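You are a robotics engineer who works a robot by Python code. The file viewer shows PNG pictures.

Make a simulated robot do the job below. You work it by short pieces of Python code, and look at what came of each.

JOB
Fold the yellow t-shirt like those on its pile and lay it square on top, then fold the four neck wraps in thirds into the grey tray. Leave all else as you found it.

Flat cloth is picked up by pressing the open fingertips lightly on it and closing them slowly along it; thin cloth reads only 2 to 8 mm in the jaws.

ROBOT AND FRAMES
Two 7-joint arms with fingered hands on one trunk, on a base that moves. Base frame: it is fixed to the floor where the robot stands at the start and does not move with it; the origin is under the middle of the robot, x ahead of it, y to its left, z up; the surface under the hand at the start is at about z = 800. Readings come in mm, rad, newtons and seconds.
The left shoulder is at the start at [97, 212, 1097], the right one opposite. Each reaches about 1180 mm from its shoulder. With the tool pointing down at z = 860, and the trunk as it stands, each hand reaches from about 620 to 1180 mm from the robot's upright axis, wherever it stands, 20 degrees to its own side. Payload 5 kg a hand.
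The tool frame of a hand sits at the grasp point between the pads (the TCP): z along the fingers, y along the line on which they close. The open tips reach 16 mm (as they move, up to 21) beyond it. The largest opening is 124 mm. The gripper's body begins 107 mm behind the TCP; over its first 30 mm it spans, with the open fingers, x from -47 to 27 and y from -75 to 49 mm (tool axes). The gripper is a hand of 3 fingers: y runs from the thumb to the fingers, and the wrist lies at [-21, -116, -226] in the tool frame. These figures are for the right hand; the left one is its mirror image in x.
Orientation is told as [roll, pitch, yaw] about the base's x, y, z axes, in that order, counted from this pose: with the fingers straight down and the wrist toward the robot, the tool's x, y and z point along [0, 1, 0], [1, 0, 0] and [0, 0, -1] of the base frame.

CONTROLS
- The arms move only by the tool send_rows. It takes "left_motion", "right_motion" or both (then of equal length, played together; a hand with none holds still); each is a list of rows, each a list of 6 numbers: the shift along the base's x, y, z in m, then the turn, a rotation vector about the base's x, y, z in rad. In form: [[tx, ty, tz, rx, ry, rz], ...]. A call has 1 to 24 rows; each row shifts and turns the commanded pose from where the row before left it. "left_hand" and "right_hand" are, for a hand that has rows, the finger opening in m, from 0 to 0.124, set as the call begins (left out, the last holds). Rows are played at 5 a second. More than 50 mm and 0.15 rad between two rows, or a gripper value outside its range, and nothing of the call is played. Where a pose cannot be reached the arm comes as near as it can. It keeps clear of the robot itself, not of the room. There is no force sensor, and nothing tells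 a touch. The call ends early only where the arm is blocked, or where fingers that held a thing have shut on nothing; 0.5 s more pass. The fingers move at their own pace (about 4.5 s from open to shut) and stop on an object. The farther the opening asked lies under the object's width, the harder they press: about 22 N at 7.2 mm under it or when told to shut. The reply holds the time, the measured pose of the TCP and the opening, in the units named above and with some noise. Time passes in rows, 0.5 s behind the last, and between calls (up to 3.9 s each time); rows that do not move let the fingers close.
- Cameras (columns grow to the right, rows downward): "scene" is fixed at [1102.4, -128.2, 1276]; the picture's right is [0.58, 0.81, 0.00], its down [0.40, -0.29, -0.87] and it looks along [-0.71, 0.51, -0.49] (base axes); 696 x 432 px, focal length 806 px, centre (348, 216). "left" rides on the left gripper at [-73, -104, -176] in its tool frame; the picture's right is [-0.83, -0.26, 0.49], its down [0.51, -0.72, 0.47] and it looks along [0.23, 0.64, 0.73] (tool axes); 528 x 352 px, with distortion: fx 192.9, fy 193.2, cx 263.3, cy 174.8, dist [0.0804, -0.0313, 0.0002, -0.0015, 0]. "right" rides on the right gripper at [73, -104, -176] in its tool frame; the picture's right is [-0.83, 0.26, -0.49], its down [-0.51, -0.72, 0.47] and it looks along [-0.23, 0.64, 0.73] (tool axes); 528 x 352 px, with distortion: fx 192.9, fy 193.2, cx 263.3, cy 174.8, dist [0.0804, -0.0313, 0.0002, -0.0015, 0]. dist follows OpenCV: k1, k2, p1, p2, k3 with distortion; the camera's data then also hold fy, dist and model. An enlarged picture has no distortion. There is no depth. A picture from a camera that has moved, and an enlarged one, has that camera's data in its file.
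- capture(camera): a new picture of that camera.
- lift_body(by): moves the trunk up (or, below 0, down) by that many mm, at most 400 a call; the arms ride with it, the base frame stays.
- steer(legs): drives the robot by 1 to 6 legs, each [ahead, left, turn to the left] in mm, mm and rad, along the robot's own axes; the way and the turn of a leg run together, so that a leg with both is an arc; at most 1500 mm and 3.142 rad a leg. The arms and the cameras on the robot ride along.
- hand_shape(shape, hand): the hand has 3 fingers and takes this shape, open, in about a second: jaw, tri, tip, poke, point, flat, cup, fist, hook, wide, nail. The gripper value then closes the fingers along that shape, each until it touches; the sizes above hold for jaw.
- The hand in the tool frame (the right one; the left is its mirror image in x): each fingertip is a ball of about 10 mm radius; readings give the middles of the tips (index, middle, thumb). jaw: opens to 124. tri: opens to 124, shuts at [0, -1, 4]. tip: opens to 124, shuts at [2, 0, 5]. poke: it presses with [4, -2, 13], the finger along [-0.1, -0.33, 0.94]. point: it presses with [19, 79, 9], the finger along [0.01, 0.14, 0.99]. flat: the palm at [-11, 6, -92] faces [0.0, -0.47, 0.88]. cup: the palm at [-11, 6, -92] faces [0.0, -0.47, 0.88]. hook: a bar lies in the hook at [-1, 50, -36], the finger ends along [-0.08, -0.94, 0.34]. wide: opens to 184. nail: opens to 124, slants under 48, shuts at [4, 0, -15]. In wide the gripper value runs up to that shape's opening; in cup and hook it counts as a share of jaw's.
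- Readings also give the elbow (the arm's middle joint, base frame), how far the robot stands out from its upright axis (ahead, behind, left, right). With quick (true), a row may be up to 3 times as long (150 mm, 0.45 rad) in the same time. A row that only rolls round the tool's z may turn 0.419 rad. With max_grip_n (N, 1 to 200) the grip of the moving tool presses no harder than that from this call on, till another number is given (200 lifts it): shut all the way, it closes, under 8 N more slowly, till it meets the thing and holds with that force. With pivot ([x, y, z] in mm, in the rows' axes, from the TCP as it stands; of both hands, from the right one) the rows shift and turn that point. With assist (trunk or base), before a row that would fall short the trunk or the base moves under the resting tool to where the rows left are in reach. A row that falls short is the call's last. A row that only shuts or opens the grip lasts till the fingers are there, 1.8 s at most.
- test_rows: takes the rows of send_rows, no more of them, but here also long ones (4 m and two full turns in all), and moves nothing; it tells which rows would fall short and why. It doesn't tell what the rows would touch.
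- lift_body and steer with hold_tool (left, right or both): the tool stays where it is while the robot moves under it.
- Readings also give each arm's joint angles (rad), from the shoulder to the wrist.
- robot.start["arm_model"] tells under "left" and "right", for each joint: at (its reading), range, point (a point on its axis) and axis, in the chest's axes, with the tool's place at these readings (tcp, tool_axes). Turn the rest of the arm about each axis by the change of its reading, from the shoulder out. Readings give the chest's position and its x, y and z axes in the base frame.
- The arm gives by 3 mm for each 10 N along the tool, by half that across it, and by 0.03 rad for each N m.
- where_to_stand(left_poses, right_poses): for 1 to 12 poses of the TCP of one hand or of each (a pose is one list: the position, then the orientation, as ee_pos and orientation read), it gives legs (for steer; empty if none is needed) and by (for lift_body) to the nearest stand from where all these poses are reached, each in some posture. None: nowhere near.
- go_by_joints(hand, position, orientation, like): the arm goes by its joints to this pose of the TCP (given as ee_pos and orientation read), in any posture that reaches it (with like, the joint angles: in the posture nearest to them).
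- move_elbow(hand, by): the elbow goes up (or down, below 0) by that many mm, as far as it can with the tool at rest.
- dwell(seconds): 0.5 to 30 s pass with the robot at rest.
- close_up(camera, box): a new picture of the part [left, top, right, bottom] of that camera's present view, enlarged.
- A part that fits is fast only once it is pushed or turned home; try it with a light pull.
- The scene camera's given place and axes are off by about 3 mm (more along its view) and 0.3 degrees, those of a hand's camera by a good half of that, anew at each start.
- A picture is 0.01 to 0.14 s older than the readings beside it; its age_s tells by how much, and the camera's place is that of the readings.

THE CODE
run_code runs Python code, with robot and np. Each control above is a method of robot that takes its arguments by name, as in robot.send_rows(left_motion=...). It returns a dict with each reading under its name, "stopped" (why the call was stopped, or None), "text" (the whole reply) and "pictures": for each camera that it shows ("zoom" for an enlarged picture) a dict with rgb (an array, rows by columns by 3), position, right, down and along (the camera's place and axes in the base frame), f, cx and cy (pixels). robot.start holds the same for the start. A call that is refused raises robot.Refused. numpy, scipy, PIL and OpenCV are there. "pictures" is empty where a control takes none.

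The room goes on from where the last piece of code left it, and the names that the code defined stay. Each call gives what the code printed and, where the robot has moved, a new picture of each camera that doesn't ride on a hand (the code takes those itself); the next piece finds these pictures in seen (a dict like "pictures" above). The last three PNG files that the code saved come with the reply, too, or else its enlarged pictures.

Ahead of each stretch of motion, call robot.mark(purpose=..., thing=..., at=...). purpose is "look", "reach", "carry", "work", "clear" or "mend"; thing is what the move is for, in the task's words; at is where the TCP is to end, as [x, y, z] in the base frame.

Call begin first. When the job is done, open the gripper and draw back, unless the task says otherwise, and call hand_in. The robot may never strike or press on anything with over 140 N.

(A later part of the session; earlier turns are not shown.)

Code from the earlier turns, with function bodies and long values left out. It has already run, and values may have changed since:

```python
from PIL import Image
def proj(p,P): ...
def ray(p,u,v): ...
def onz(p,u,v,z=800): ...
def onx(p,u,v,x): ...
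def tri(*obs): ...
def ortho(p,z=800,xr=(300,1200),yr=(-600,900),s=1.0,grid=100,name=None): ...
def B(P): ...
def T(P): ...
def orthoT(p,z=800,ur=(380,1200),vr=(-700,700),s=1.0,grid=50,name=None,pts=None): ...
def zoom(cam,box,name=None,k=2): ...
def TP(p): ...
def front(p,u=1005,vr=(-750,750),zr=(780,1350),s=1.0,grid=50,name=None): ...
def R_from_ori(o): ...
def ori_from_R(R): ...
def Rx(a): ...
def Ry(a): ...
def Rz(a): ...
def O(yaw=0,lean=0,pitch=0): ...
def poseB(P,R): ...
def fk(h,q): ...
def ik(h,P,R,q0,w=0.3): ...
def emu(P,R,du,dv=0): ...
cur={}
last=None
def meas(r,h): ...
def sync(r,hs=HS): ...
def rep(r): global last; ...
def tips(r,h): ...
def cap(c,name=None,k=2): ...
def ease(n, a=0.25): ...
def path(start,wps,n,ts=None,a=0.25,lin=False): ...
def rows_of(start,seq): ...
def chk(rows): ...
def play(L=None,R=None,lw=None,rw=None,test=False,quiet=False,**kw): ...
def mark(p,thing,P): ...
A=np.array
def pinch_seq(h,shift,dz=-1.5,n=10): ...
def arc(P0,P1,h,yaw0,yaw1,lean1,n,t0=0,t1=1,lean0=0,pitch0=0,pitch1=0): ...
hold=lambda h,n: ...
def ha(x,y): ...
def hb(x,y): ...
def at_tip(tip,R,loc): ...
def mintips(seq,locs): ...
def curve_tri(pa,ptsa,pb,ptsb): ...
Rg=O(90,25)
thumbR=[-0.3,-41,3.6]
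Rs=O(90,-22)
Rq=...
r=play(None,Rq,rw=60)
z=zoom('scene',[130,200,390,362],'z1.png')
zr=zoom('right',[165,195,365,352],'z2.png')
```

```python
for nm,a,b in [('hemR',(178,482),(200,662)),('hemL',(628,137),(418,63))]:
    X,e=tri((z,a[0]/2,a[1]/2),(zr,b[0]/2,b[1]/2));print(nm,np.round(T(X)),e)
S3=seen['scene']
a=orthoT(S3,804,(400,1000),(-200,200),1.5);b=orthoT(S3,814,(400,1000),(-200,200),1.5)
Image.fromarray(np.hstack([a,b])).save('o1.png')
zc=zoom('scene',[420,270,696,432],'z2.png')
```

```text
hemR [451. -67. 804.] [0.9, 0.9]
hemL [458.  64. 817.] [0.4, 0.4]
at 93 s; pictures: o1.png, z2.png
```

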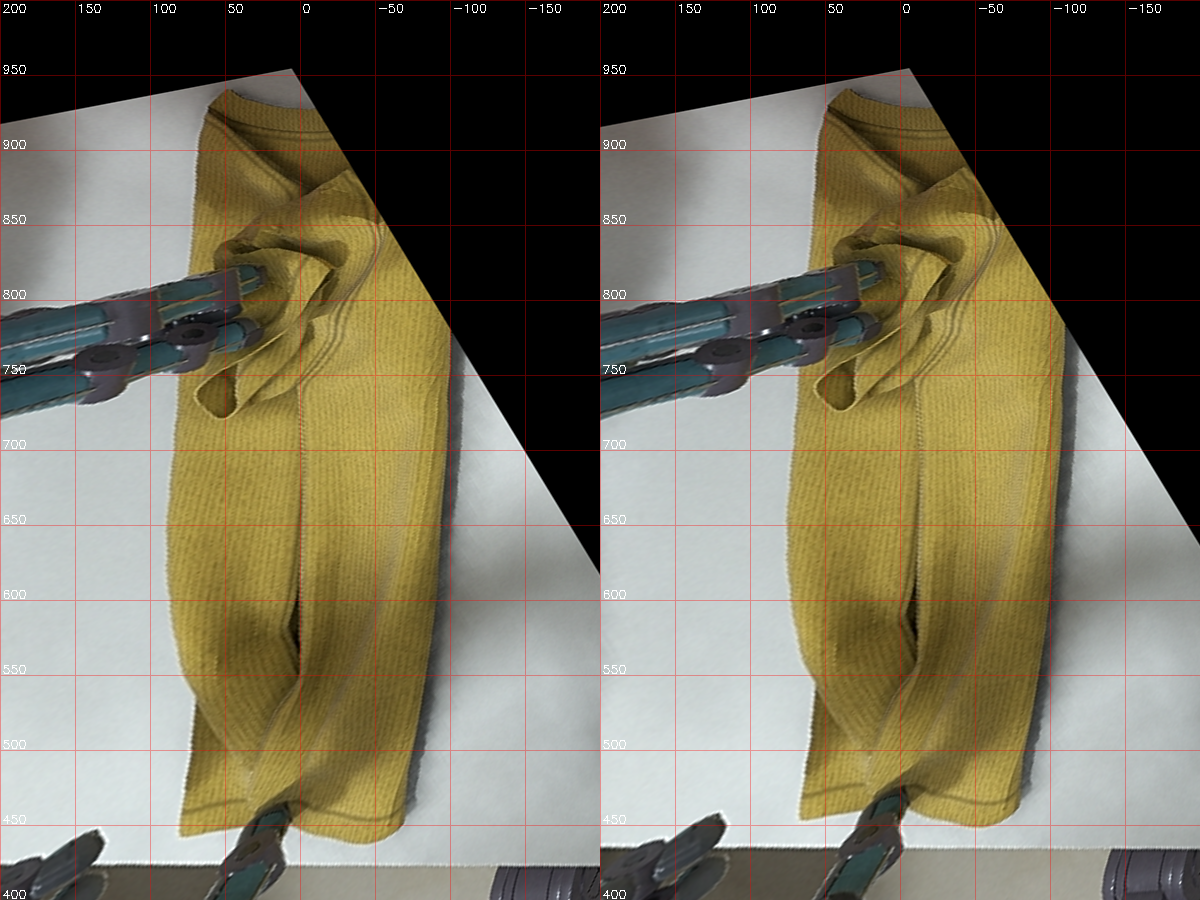

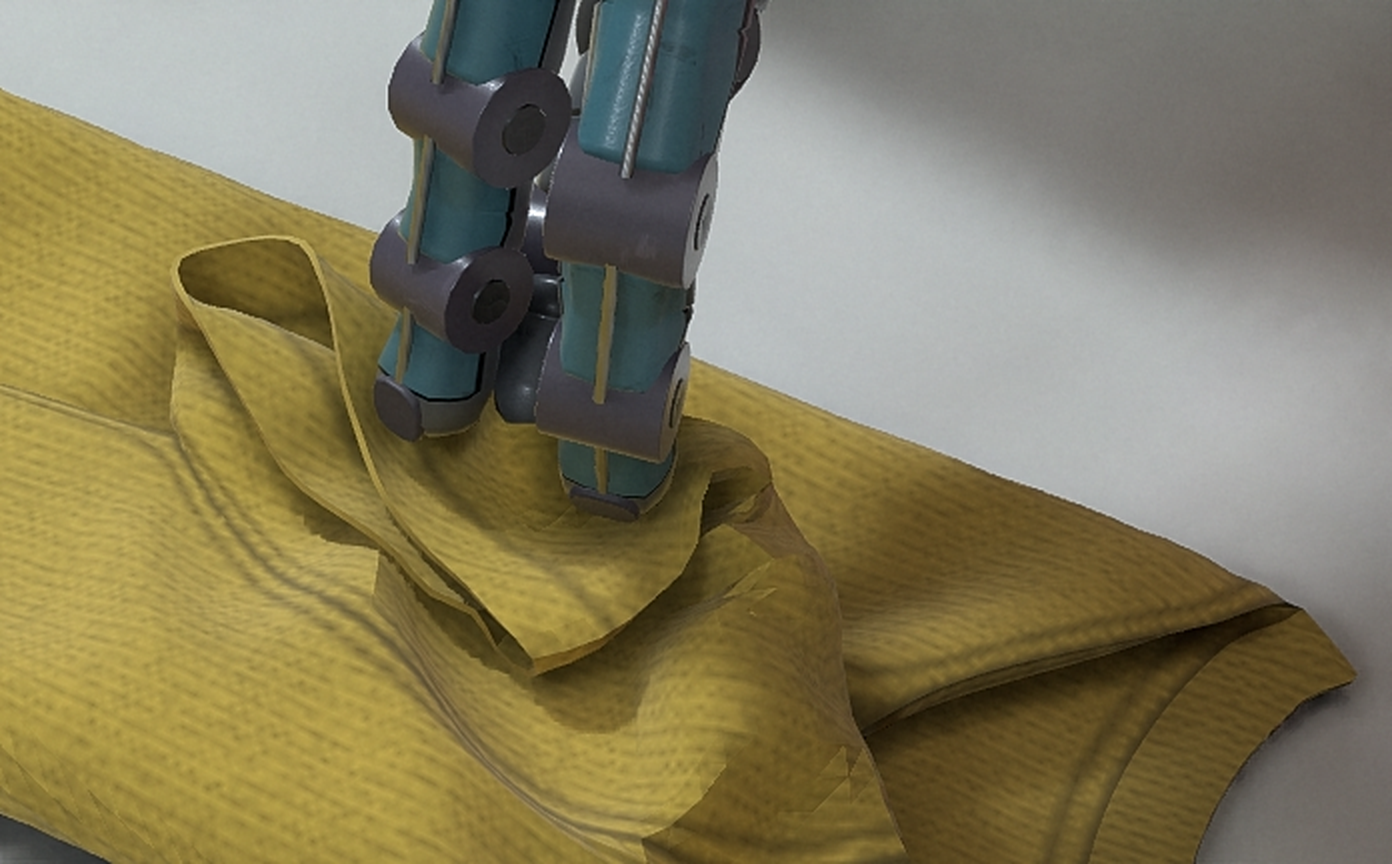

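```python
Rq=path(cur['right'],[at_tip([479,-4,821],Rs,thumbR),at_tip([484,-58,820],Rs,thumbR)],9)
r=play(None,Rq)
z=zoom('scene',[130,200,390,362],'z1.png')
zr=zoom('right',[165,175,365,332],'z2.png')
```

```text
t 98.1 stopped: None
  left [812.5  -7.6 848. ] err [-0.5  0.4  0. ] [ 0.1  0.1 -0.3] w 0.0 elb [429. 353. 961.] q [ 1.85  0.37 -1.04  0.91  2.19 -1.29 -1.38]
  right [482.6 -22.4 839.2] err [-1.1 -1.   0.5] [ 0.1  0.1 -0.1] w 59.5 elb [ 285. -599. 1020.] q [ 1.9   1.   -1.44  2.13  2.   -0.66 -0.75]
at 98 s; pictures: scene, z1.png, z2.png
```

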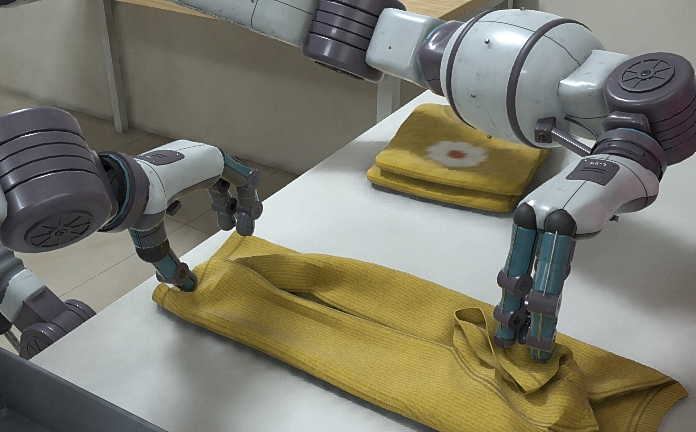

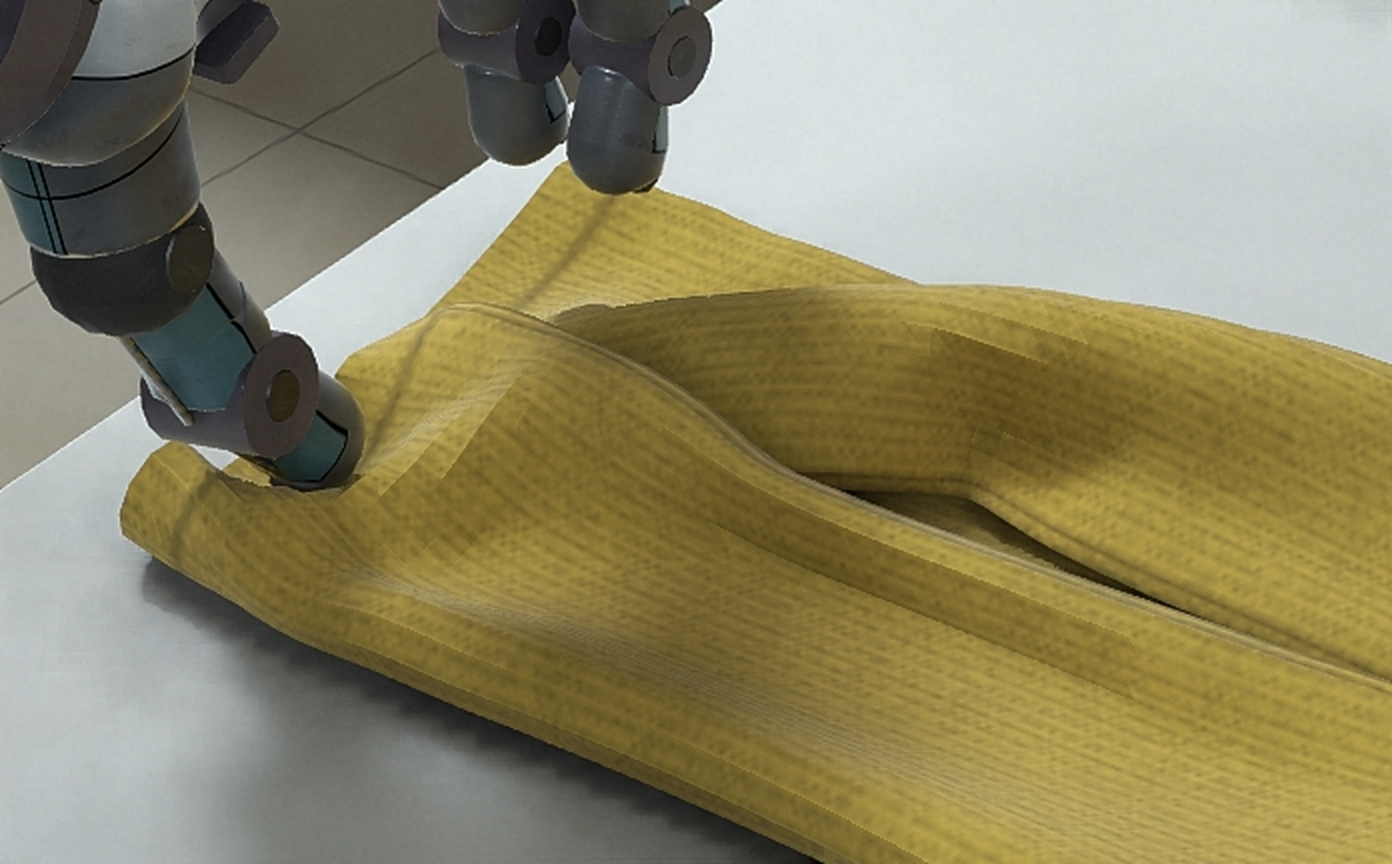

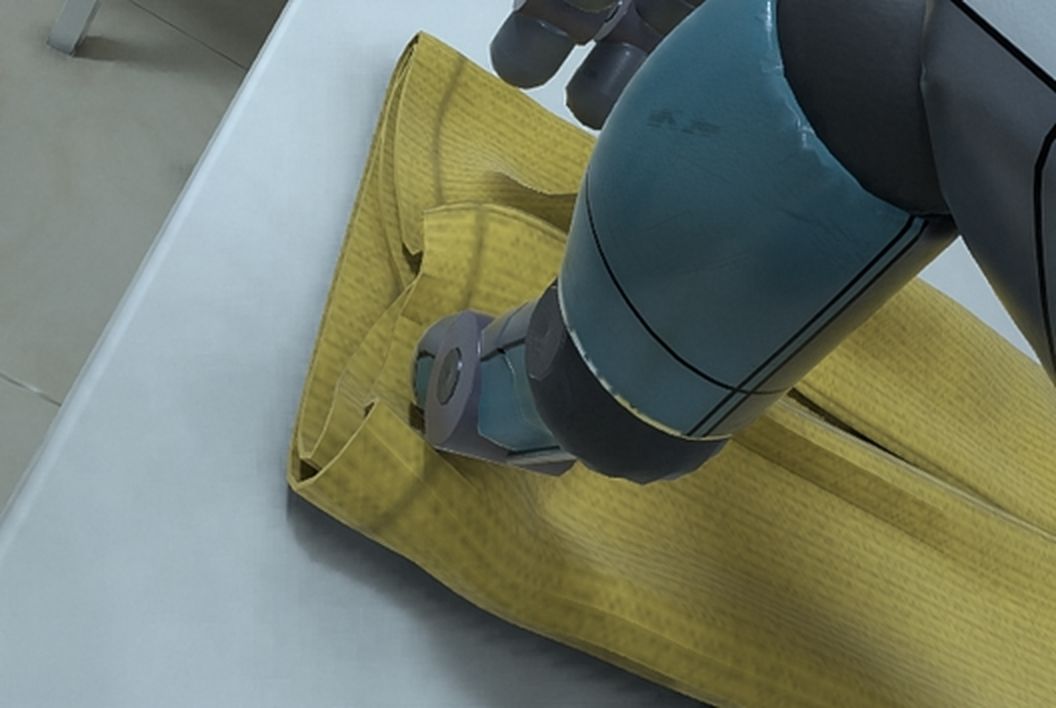

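```python
fingR=[-4,40,5]
Rq=path(cur['right'],[at_tip([486,-73,820],Rs,thumbR),at_tip([490,-72,838],O(90,-12),thumbR)],6)
Rq+=path(Rq[-1],[at_tip([500,20,840],O(90,5),fingR),at_tip([502,22,821],O(90,16),fingR)],6)
Rq+=path(Rq[-1],[at_tip([502,58,820],O(90,16),fingR),at_tip([502,60,852],O(90,10),fingR)],9)
t=play(None,Rq,test=True)
r=play(None,Rq)
z=zoom('scene',[130,200,390,362],'z1.png')
zr=zoom('right',[165,175,365,352],'z2.png')
a=orthoT(seen['scene'] if False else cap('scene'),804,(400,1000),(-200,200),1.5);b=orthoT(cap('right'),808,(400,1000),(-200,200),1.5)
Image.fromarray(np.hstack([a,b])).save('o1.png')
```

```text
{'right': (np.float64(10.7), np.float64(0.099))}
every row is in reach
right fingertips at the last pose, as now bent (base frame): [[427.0, 245.0, 852.0], [449.0, 255.0, 852.0], [465.0, 176.0, 868.0]]
t 102.9 stopped: None
  left [812.4  -7.5 847.9] err [-0.6  0.5 -0.1] [ 0.1  0.1 -0.3] w 0.0 elb [429. 353. 961.] q [ 1.85  0.36 -1.04  0.91  2.19 -1.29 -1.38]
  right [497.   20.9 864.5] err [-1.  -0.6  0.6] [-0.  -0.1 -0.1] w 59.5 elb [ 403. -482. 1114.] q [ 2.23  0.67 -1.6   2.04  1.69 -1.09 -0.2 ]
at 103 s; pictures: scene, z1.png, z2.png, o1.png
```

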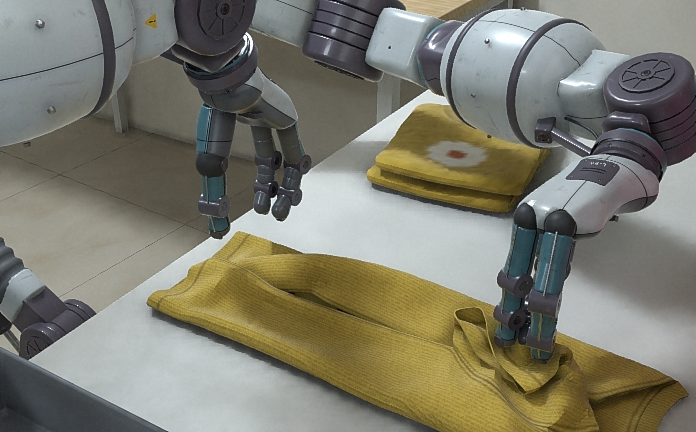

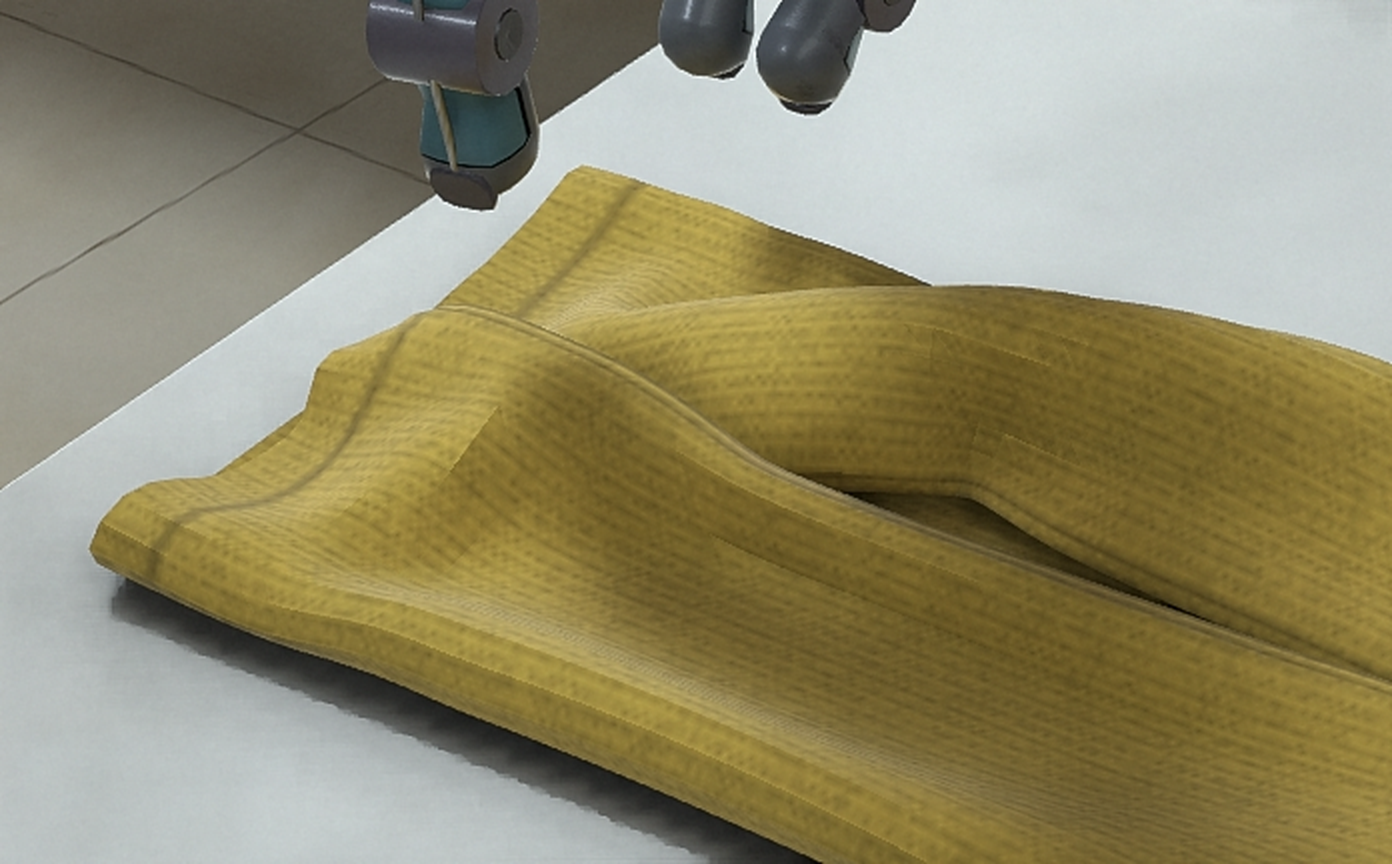

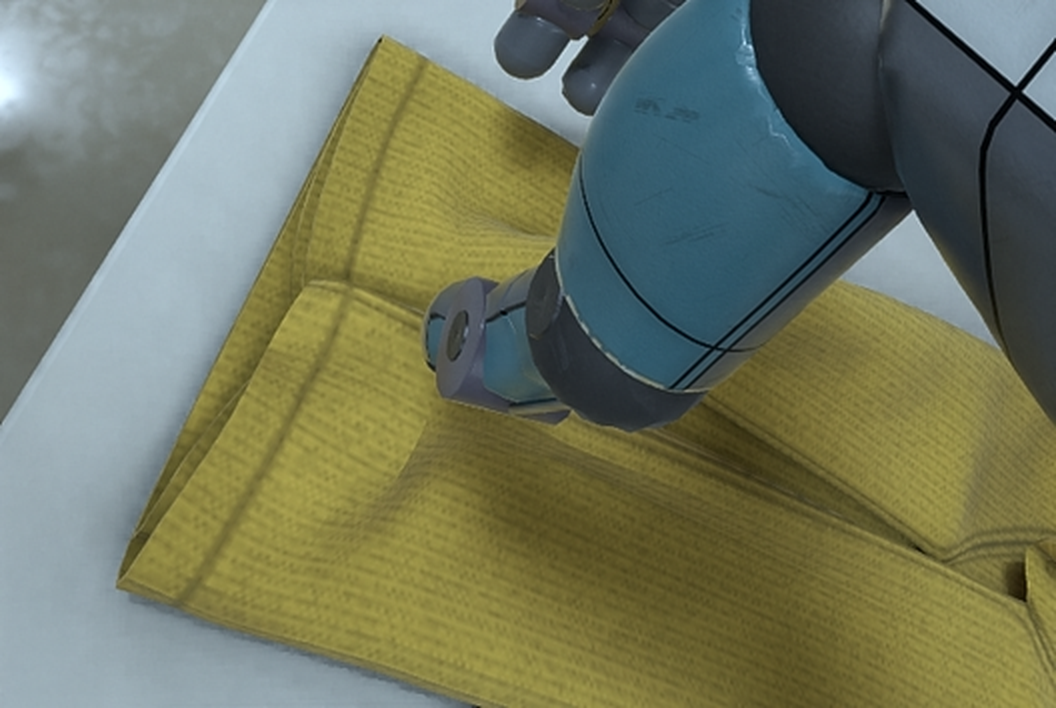

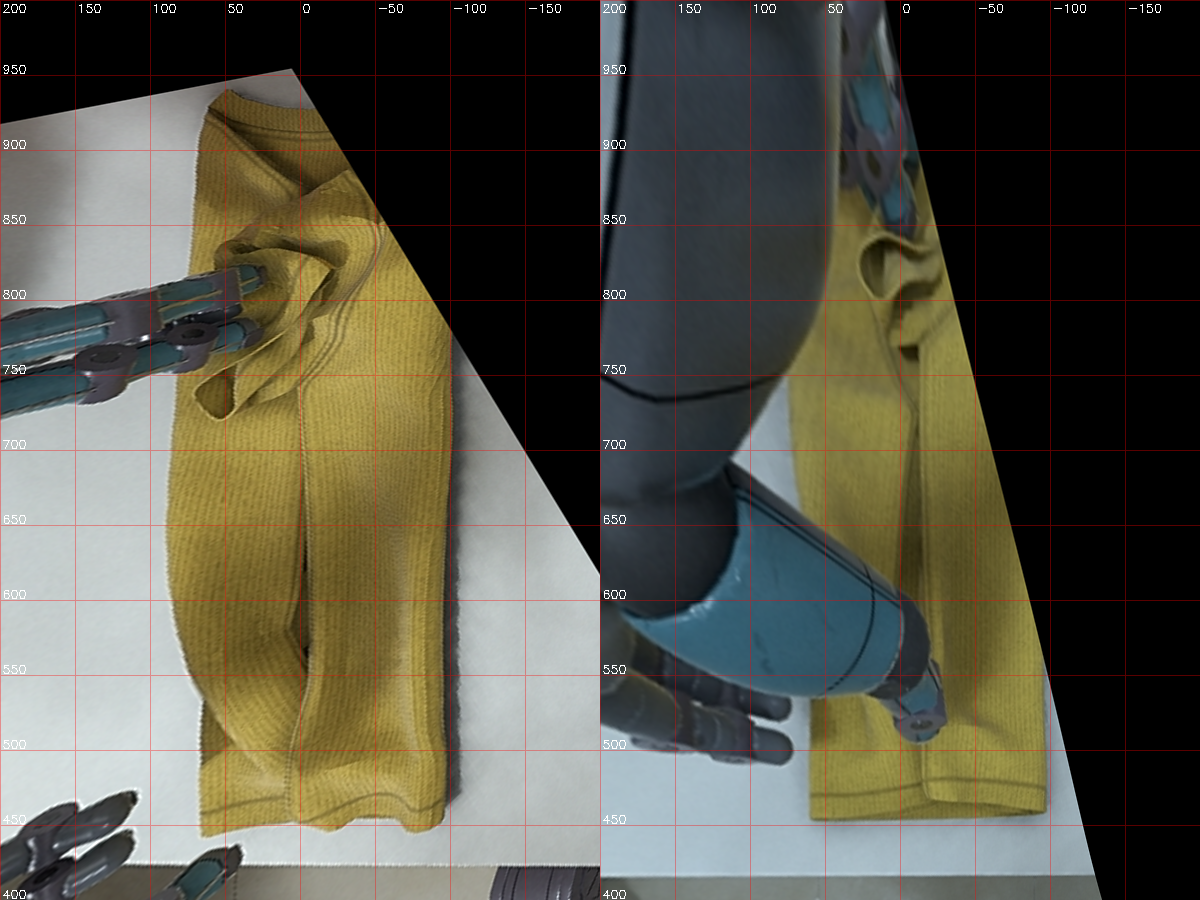

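```python
fingL=[4,44,5]
mark('clear','yellow t-shirt',[805,-35,870])
Lq=path(cur['left'],[(A([813,-6,853]),O(-95,24))],4,a=0)
Lq+=path(Lq[-1],[(A([810,-8,882]),O(-93,8)),at_tip([800,-82,868],O(-90,-12),fingL)],10)
t=play(Lq,None,test=True)
r=play(Lq,None,lw=68)
zc=zoom('scene',[400,250,696,432],'z1.png')
L3=cap('left','l.png');zr=zoom('right',[330,230,528,352],'z2.png')
```

```text
{'left': (np.float64(9.7), np.float64(0.077))}
every row is in reach
left fingertips at the last pose, as now bent (base frame): [[734.0, 267.0, 876.0], [765.0, 279.0, 875.0], [745.0, 281.0, 879.0]]
t 106.0 stopped: None
  left [796.2 -39.2 881.5] err [ 0.2  0.8 -0.5] [-0.   0.3 -0. ] w 67.8 elb [ 466.  291. 1084.] q [ 2.15  0.24 -1.41  0.99  1.78 -1.39 -0.86]
  right [496.9  21.  864.5] err [-1.1 -0.5  0.6] [-0.  -0.1 -0.1] w 59.5 elb [ 403. -481. 1113.] q [ 2.24  0.67 -1.6   2.04  1.69 -1.09 -0.2 ]
at 106 s; pictures: scene, z1.png, l.png, z2.png
```

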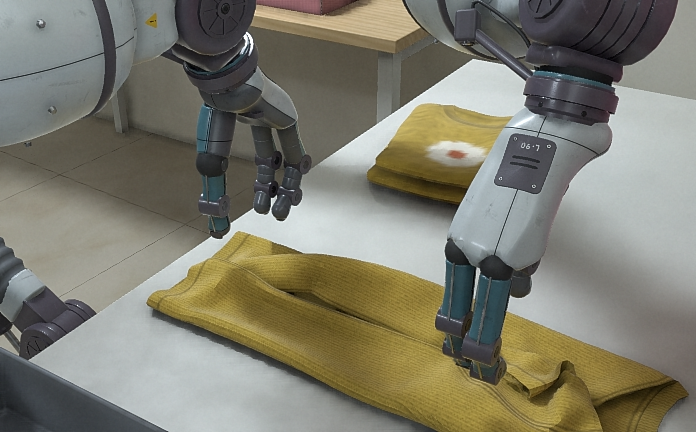

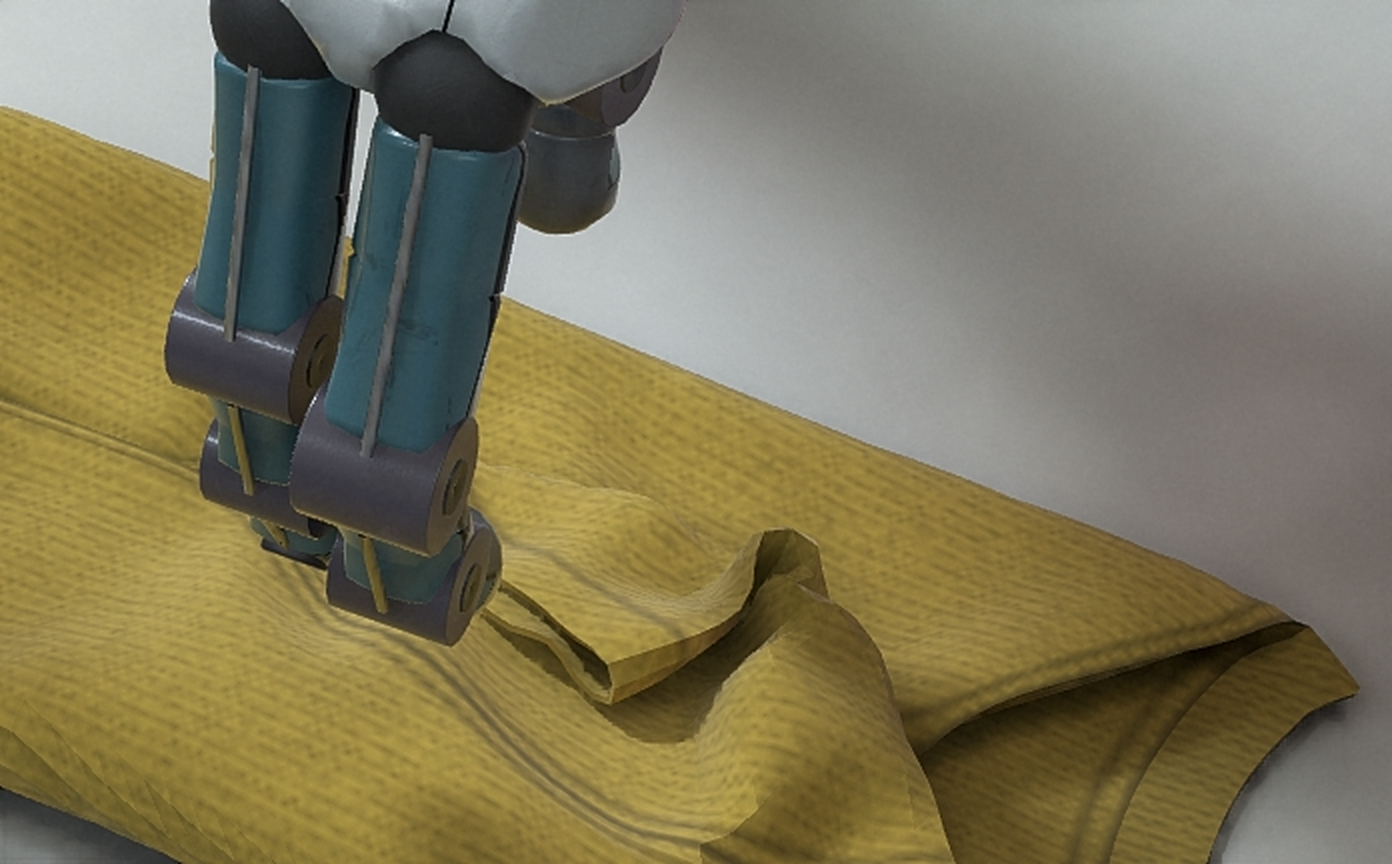

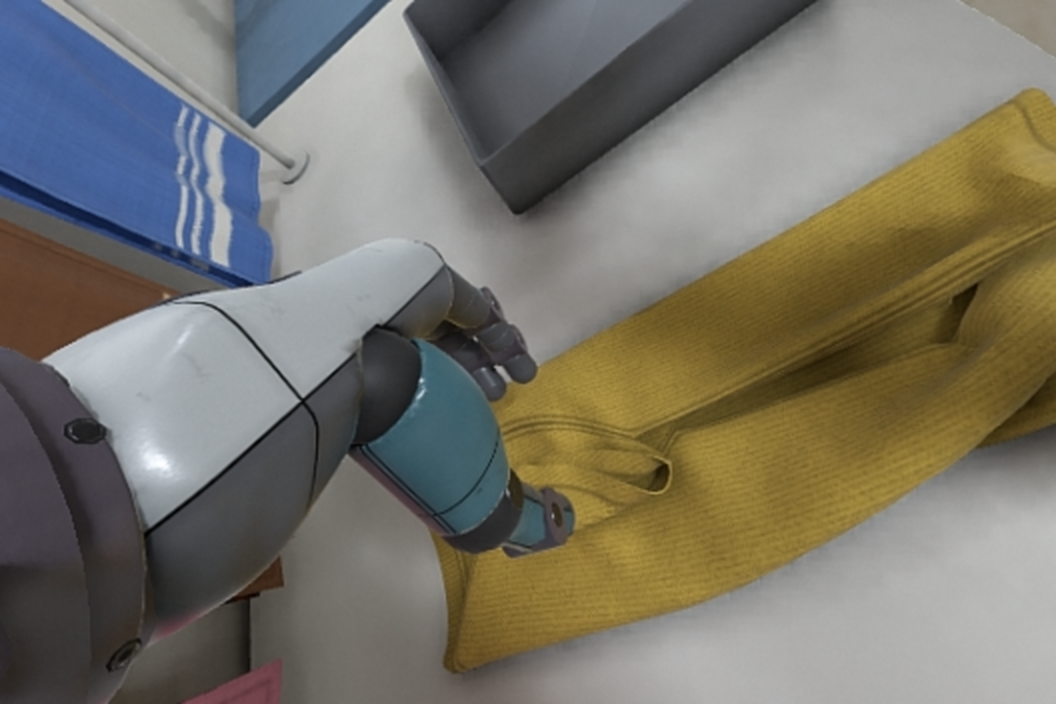

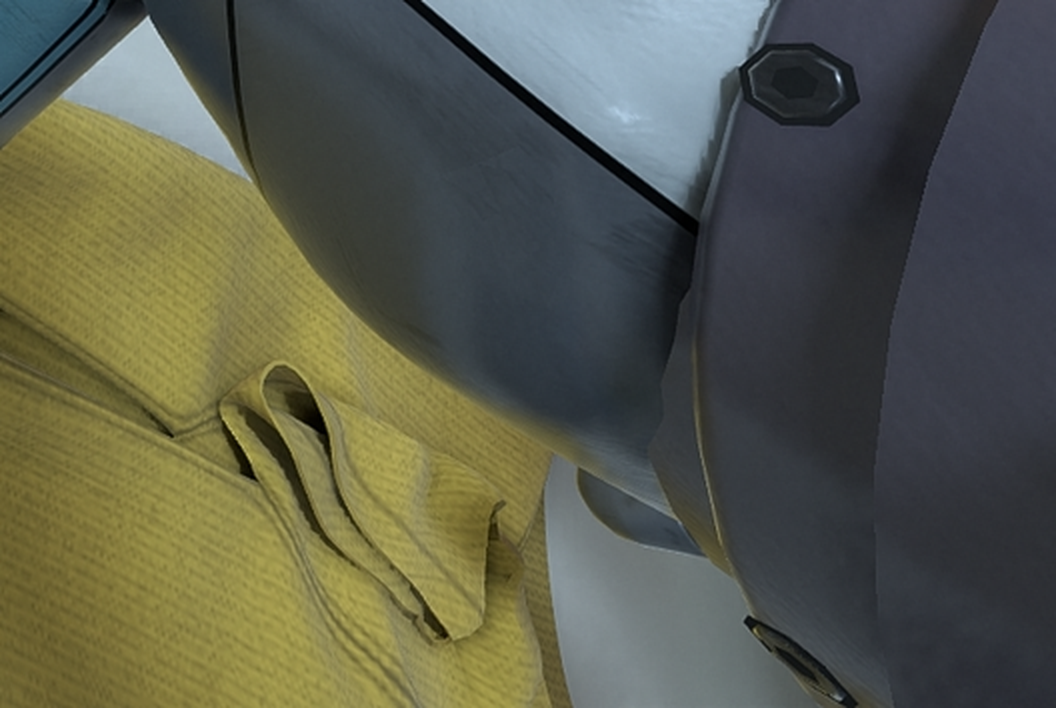

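```python
for nm,a,b in [('tip',(610,698),(445,638)),('hinge',(790,535),(497,505))]:
    X,e=tri((zc,a[0]/2,a[1]/2),(zr,b[0]/2,b[1]/2));print(nm,np.round(T(X)),e)
X,e=tri((L3,668/2,475/2),(zr,275/2,365/2));print('low',np.round(T(X)),e)
print([np.round(T(onz(zc,x/2,y/2,815))) for x,y in [(350,620),(500,720),(600,830)]])
```

```text
tip [831. -37. 818.] [2.5, 2.5]
hinge [846.   7. 829.] [0.4, 0.4]
low [742.  10. 827.] [4.1, 4.1]
[array([782., -42., 815.]), array([815., -52., 815.]), array([839., -69., 815.])]
at 106 s; pictures: none, as the robot has not moved
```

```python
mark('work','yellow t-shirt',[436,-18,818])
Rq=path(cur['right'],[(A([495,-14,845]),O(90,0)),(A([494,-18,818]),O(90,0))],6)
t=play(None,Rq+[(A([436,-18,818]),O(90,0))],test=True)
r=play(None,Rq)
print(np.round(tips(r,'right'),1),r['right_fingertips'])
z=zoom('scene',[110,190,370,352],'z1.png')
```

```text
{'right': (np.float64(58.0), np.float64(0.058))}
every row is in reach
right fingertips at the last pose, as now bent (base frame): [[385.0, 185.0, 813.0], [407.0, 196.0, 813.0], [424.0, 115.0, 815.0]]
t 107.7 stopped: None
  left [795.4 -39.3 882. ] err [-0.6  0.7 -0. ] [-0.1  0.2 -0.1] w 67.8 elb [ 465.  293. 1087.] q [ 2.16  0.24 -1.43  1.    1.8  -1.38 -0.86]
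  right [492.8 -18.7 818.1] err [-1.2 -0.7  0.1] [ 0.1  0.1 -0.2] w 59.5 elb [ 351. -547. 1067.] q [ 2.11  0.84 -1.6   2.1   1.7  -0.91 -0.37]
[[484.3  20.4 813.6]
 [508.7  21.1 813.5]
 [492.9 -59.9 815. ]] [[8.6, 39.1, 4.6], [-15.8, 39.9, 4.6], [-0.3, -41.2, 3.0]]
at 108 s; pictures: scene, z1.png
```

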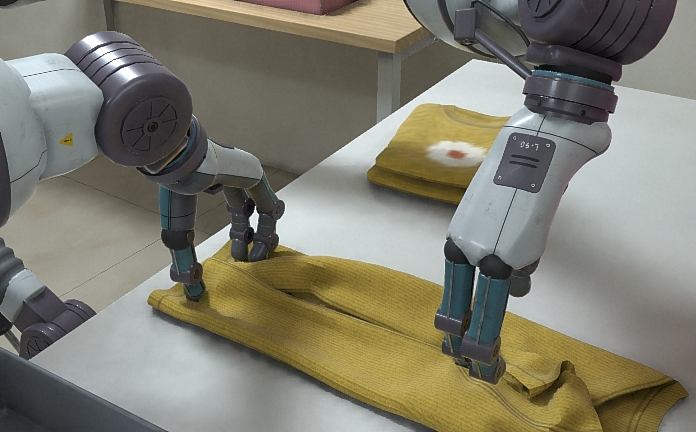

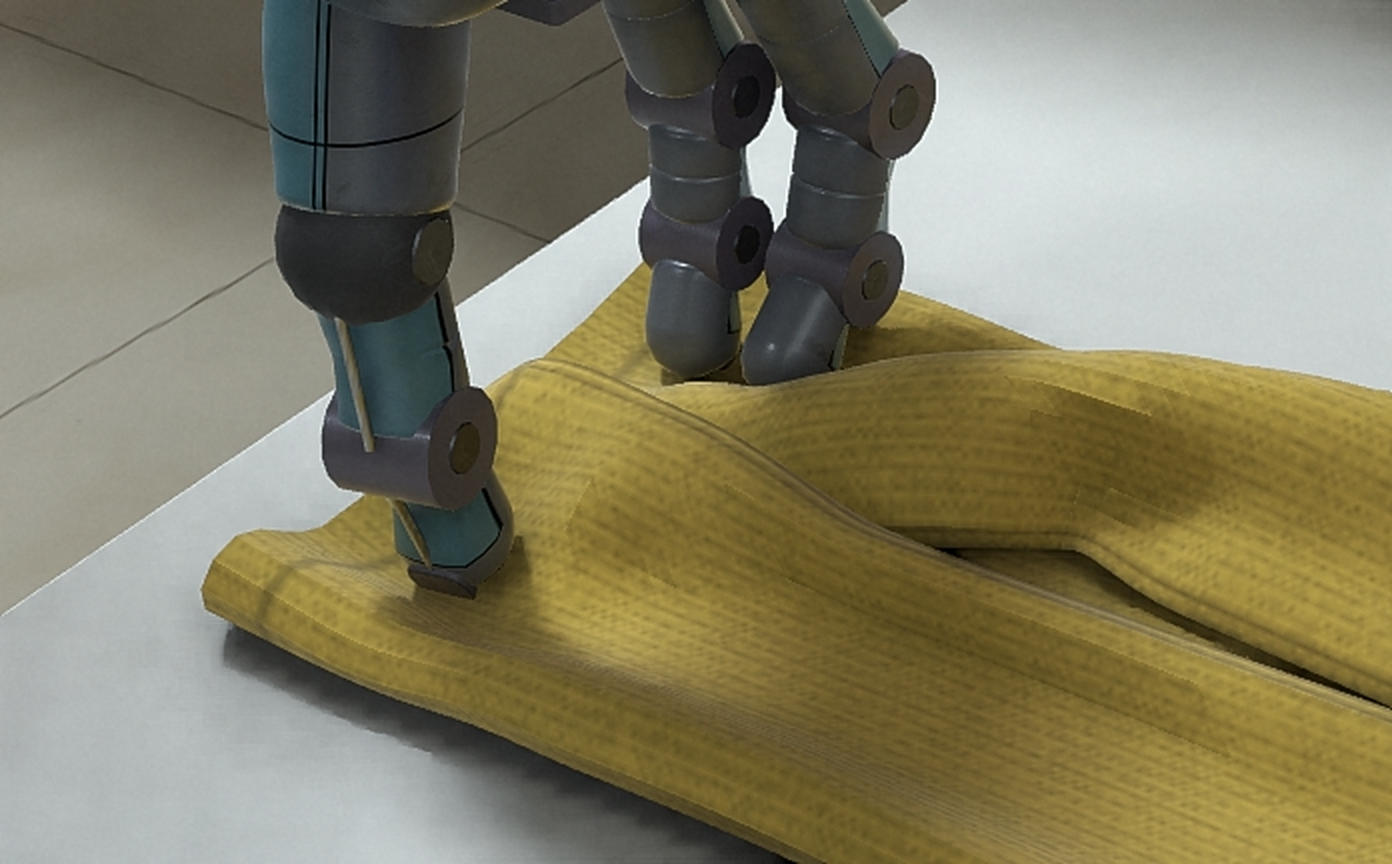

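```python
Rq=path(cur['right'],[(A([494,-18,814.5]),O(90,0))],1,a=0)
Rq+=path(Rq[-1],[(A([436,-10,814.5]),O(90,0))],9)
r=play(None,Rq,rw=88)
print(np.round(tips(r,'right'),1),r['right_fingertips'])
z=zoom('scene',[70,170,330,332],'z1.png')
a=orthoT(cap('scene'),806,(350,950),(-200,200),1.5);b=orthoT(cap('left'),808,(350,950),(-200,200),1.5)
Image.fromarray(np.hstack([a,b])).save('o1.png')
```

```text
t 110.1 stopped: None
  left [795.4 -39.3 881.8] err [-0.6  0.7 -0.2] [-0.1  0.2 -0.1] w 67.8 elb [ 465.  293. 1087.] q [ 2.16  0.24 -1.43  1.    1.8  -1.38 -0.86]
  right [435.3 -10.6 815.9] err [-0.7 -0.6  1.4] [ 0.1 -0.  -0.2] w 49.8 elb [ 344. -555. 1068.] q [ 2.11  0.86 -1.62  2.24  1.6  -0.88 -0.22]
[[426.5  23.1 811.7]
 [451.5  24.4 811.8]
 [435.1 -42.6 812.6]] [[8.9, 33.7, 4.3], [-16.1, 35.1, 4.2], [0.1, -32.0, 3.2]]
at 110 s; pictures: scene, z1.png, o1.png
```

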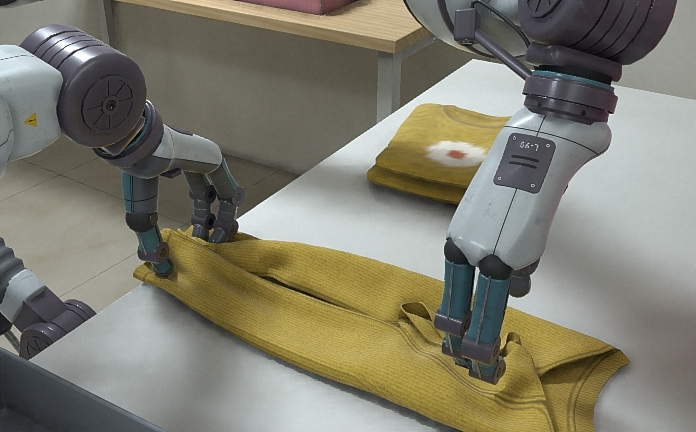

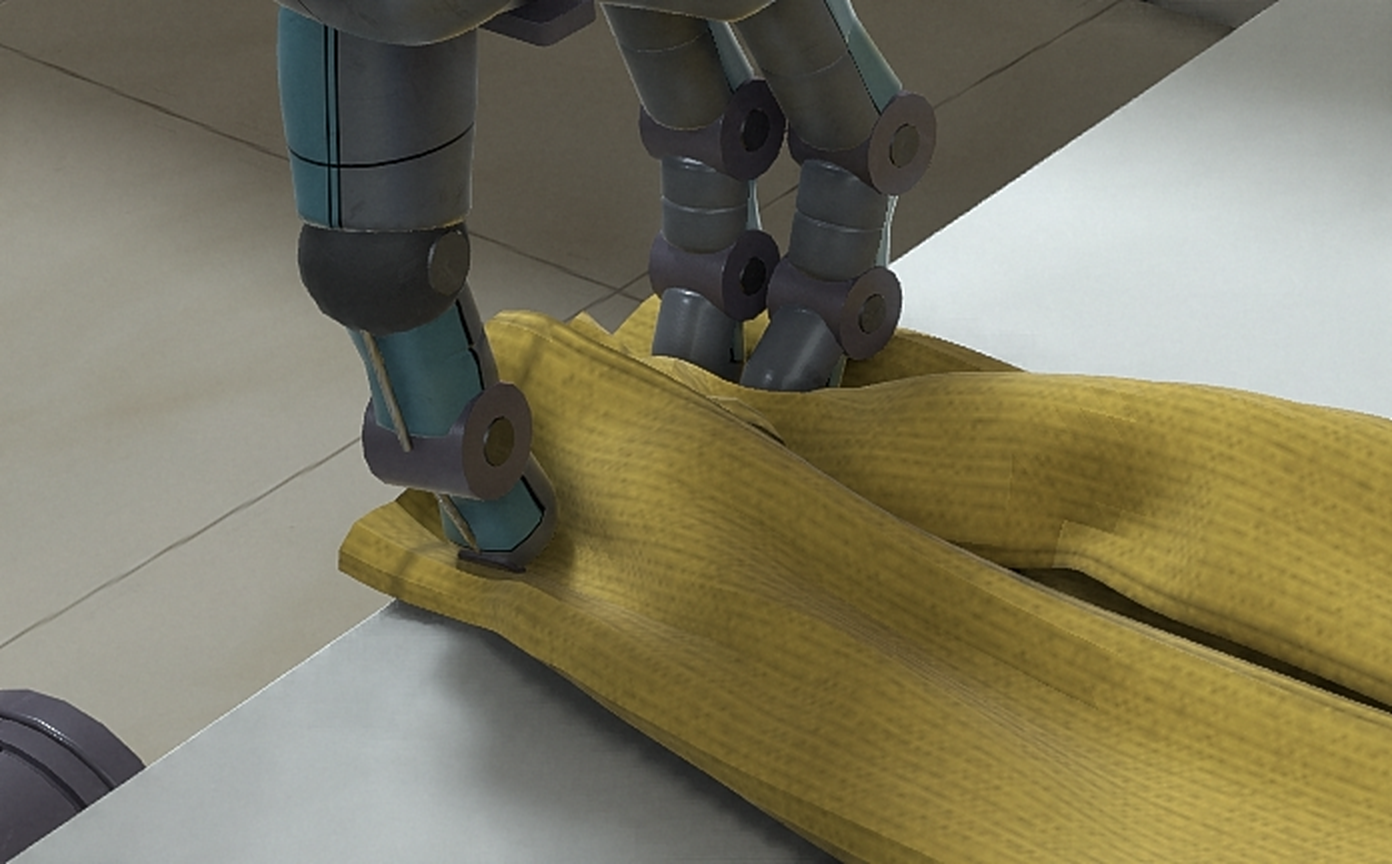

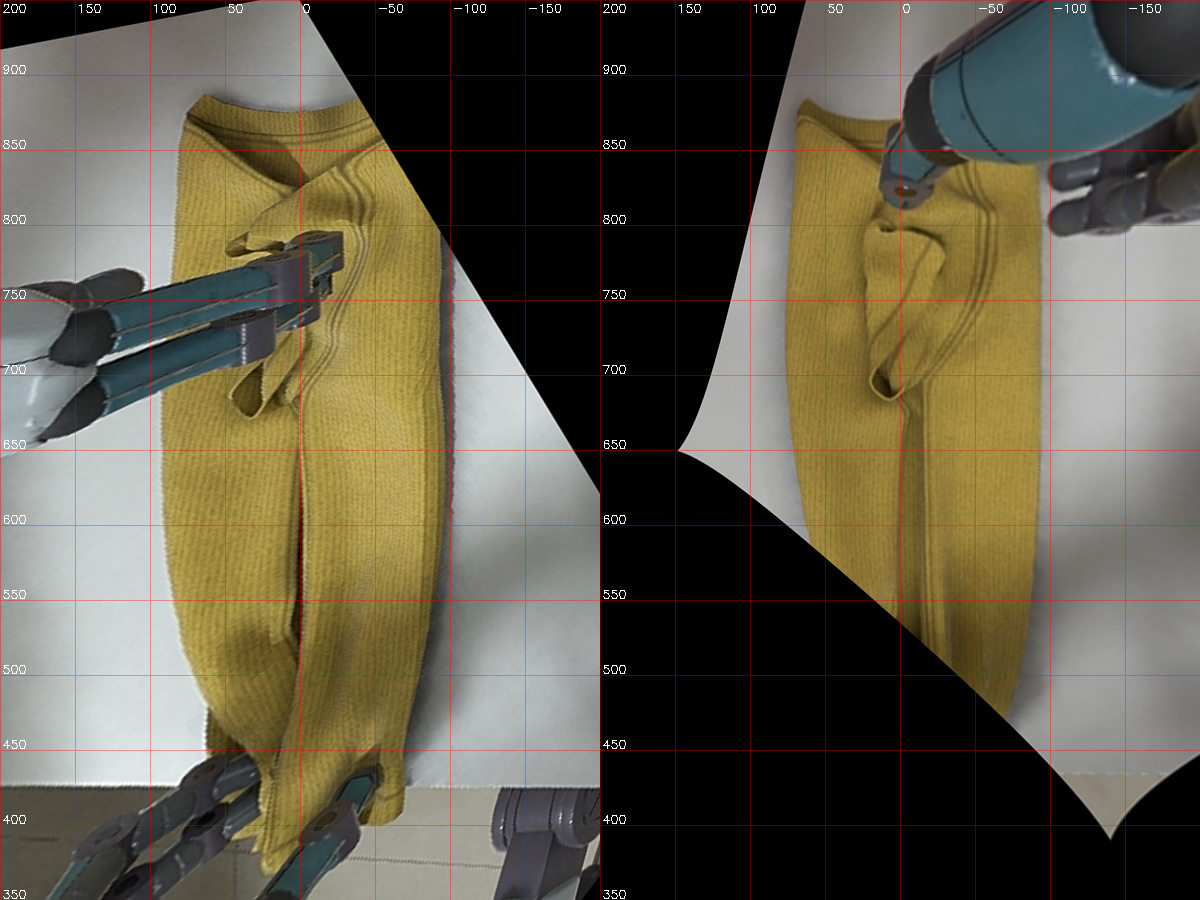

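```python
print(last['text'])
r=robot.capture(camera='right');print(r.keys());print(r['text'])
p=r['pictures']['right'];Image.fromarray(p['rgb']).resize((1056,704),Image.LANCZOS).save('r.png')
```

```text
clock: 110.1
left_ee_pos: [747.5, 274.6, 881.8]
left_orientation: [-0.003, 0.208, -1.171]
left_width: 67.8
left_shape: jaw
left_fingertips: [[-8.4, 42.6, 4.7], [15.0, 43.8, 5.0], [0.0, -45.0, 4.8]]
left_joint angles: [2.161, 0.244, -1.428, 0.995, 1.803, -1.381, -0.86]
left_elbow: [313.8, 452.0, 1087.0]
right_ee_pos: [404.8, 160.3, 815.9]
right_orientation: [0.0, -0.002, 1.969]
right_width: 49.8
right_shape: jaw
right_fingertips: [[8.9, 33.7, 4.3], [-16.1, 35.1, 4.2], [0.1, -32.0, 3.2]]
right_joint angles: [2.11, 0.864, -1.616, 2.238, 1.595, -0.883, -0.223]
right_elbow: [533.0, -376.2, 1068.3]
right joints allow a turn about the tool's z of: [2.618, -3.142]
trunk travel left (down, up): [-286.0, 277.0]
robot x, y, heading: [-89.6, -50.3, 0.42]
stands out: [980.0, 300.0, 380.0, 630.0]
chest position: [-13.9, -14.9, 1109.0]
chest axes: [[0.743, 0.3301, -0.5822], [-0.406, 0.9139, 0.0], [0.532, 0.2363, 0.8131]]
dict_keys(['stopped', 'text', 'taken', 'pictures'])
taken
at 110 s; pictures: r.png
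```

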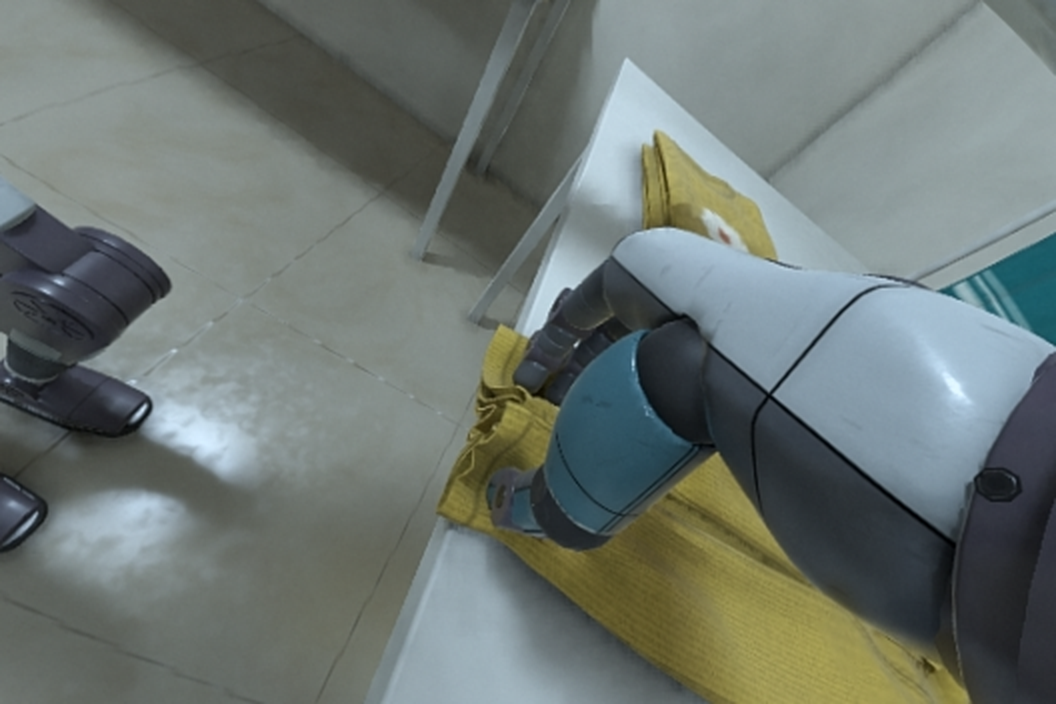

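```python
Rq=path(cur['right'],[(A([436,-13,818]),O(90,0))],2,a=0)
Rq+=[Rq[-1]]*6
r=play(None,Rq,rw=92)
print(np.round(tips(r,'right'),1),r['right_fingertips'])
z=zoom('scene',[70,170,330,332],'z1.png');p=cap('right','r.png')
```

```text
t 111.8 stopped: None
  left [795.4 -39.2 881.9] err [-0.6  0.8 -0.1] [-0.1  0.2 -0.1] w 67.8 elb [ 465.  293. 1087.] q [ 2.16  0.24 -1.43  1.    1.8  -1.38 -0.86]
  right [435.4 -13.9 818.2] err [-0.6 -0.9  0.2] [ 0.   0.1 -0.2] w 91.5 elb [ 342. -557. 1069.] q [ 2.11  0.87 -1.61  2.24  1.61 -0.89 -0.23]
[[427.5  41.7 812.7]
 [451.3  42.  812.8]
 [434.7 -71.  814.1]] [[8.0, 55.6, 5.5], [-15.8, 56.0, 5.4], [0.5, -57.1, 4.1]]
at 112 s; pictures: scene, z1.png, r.png
```

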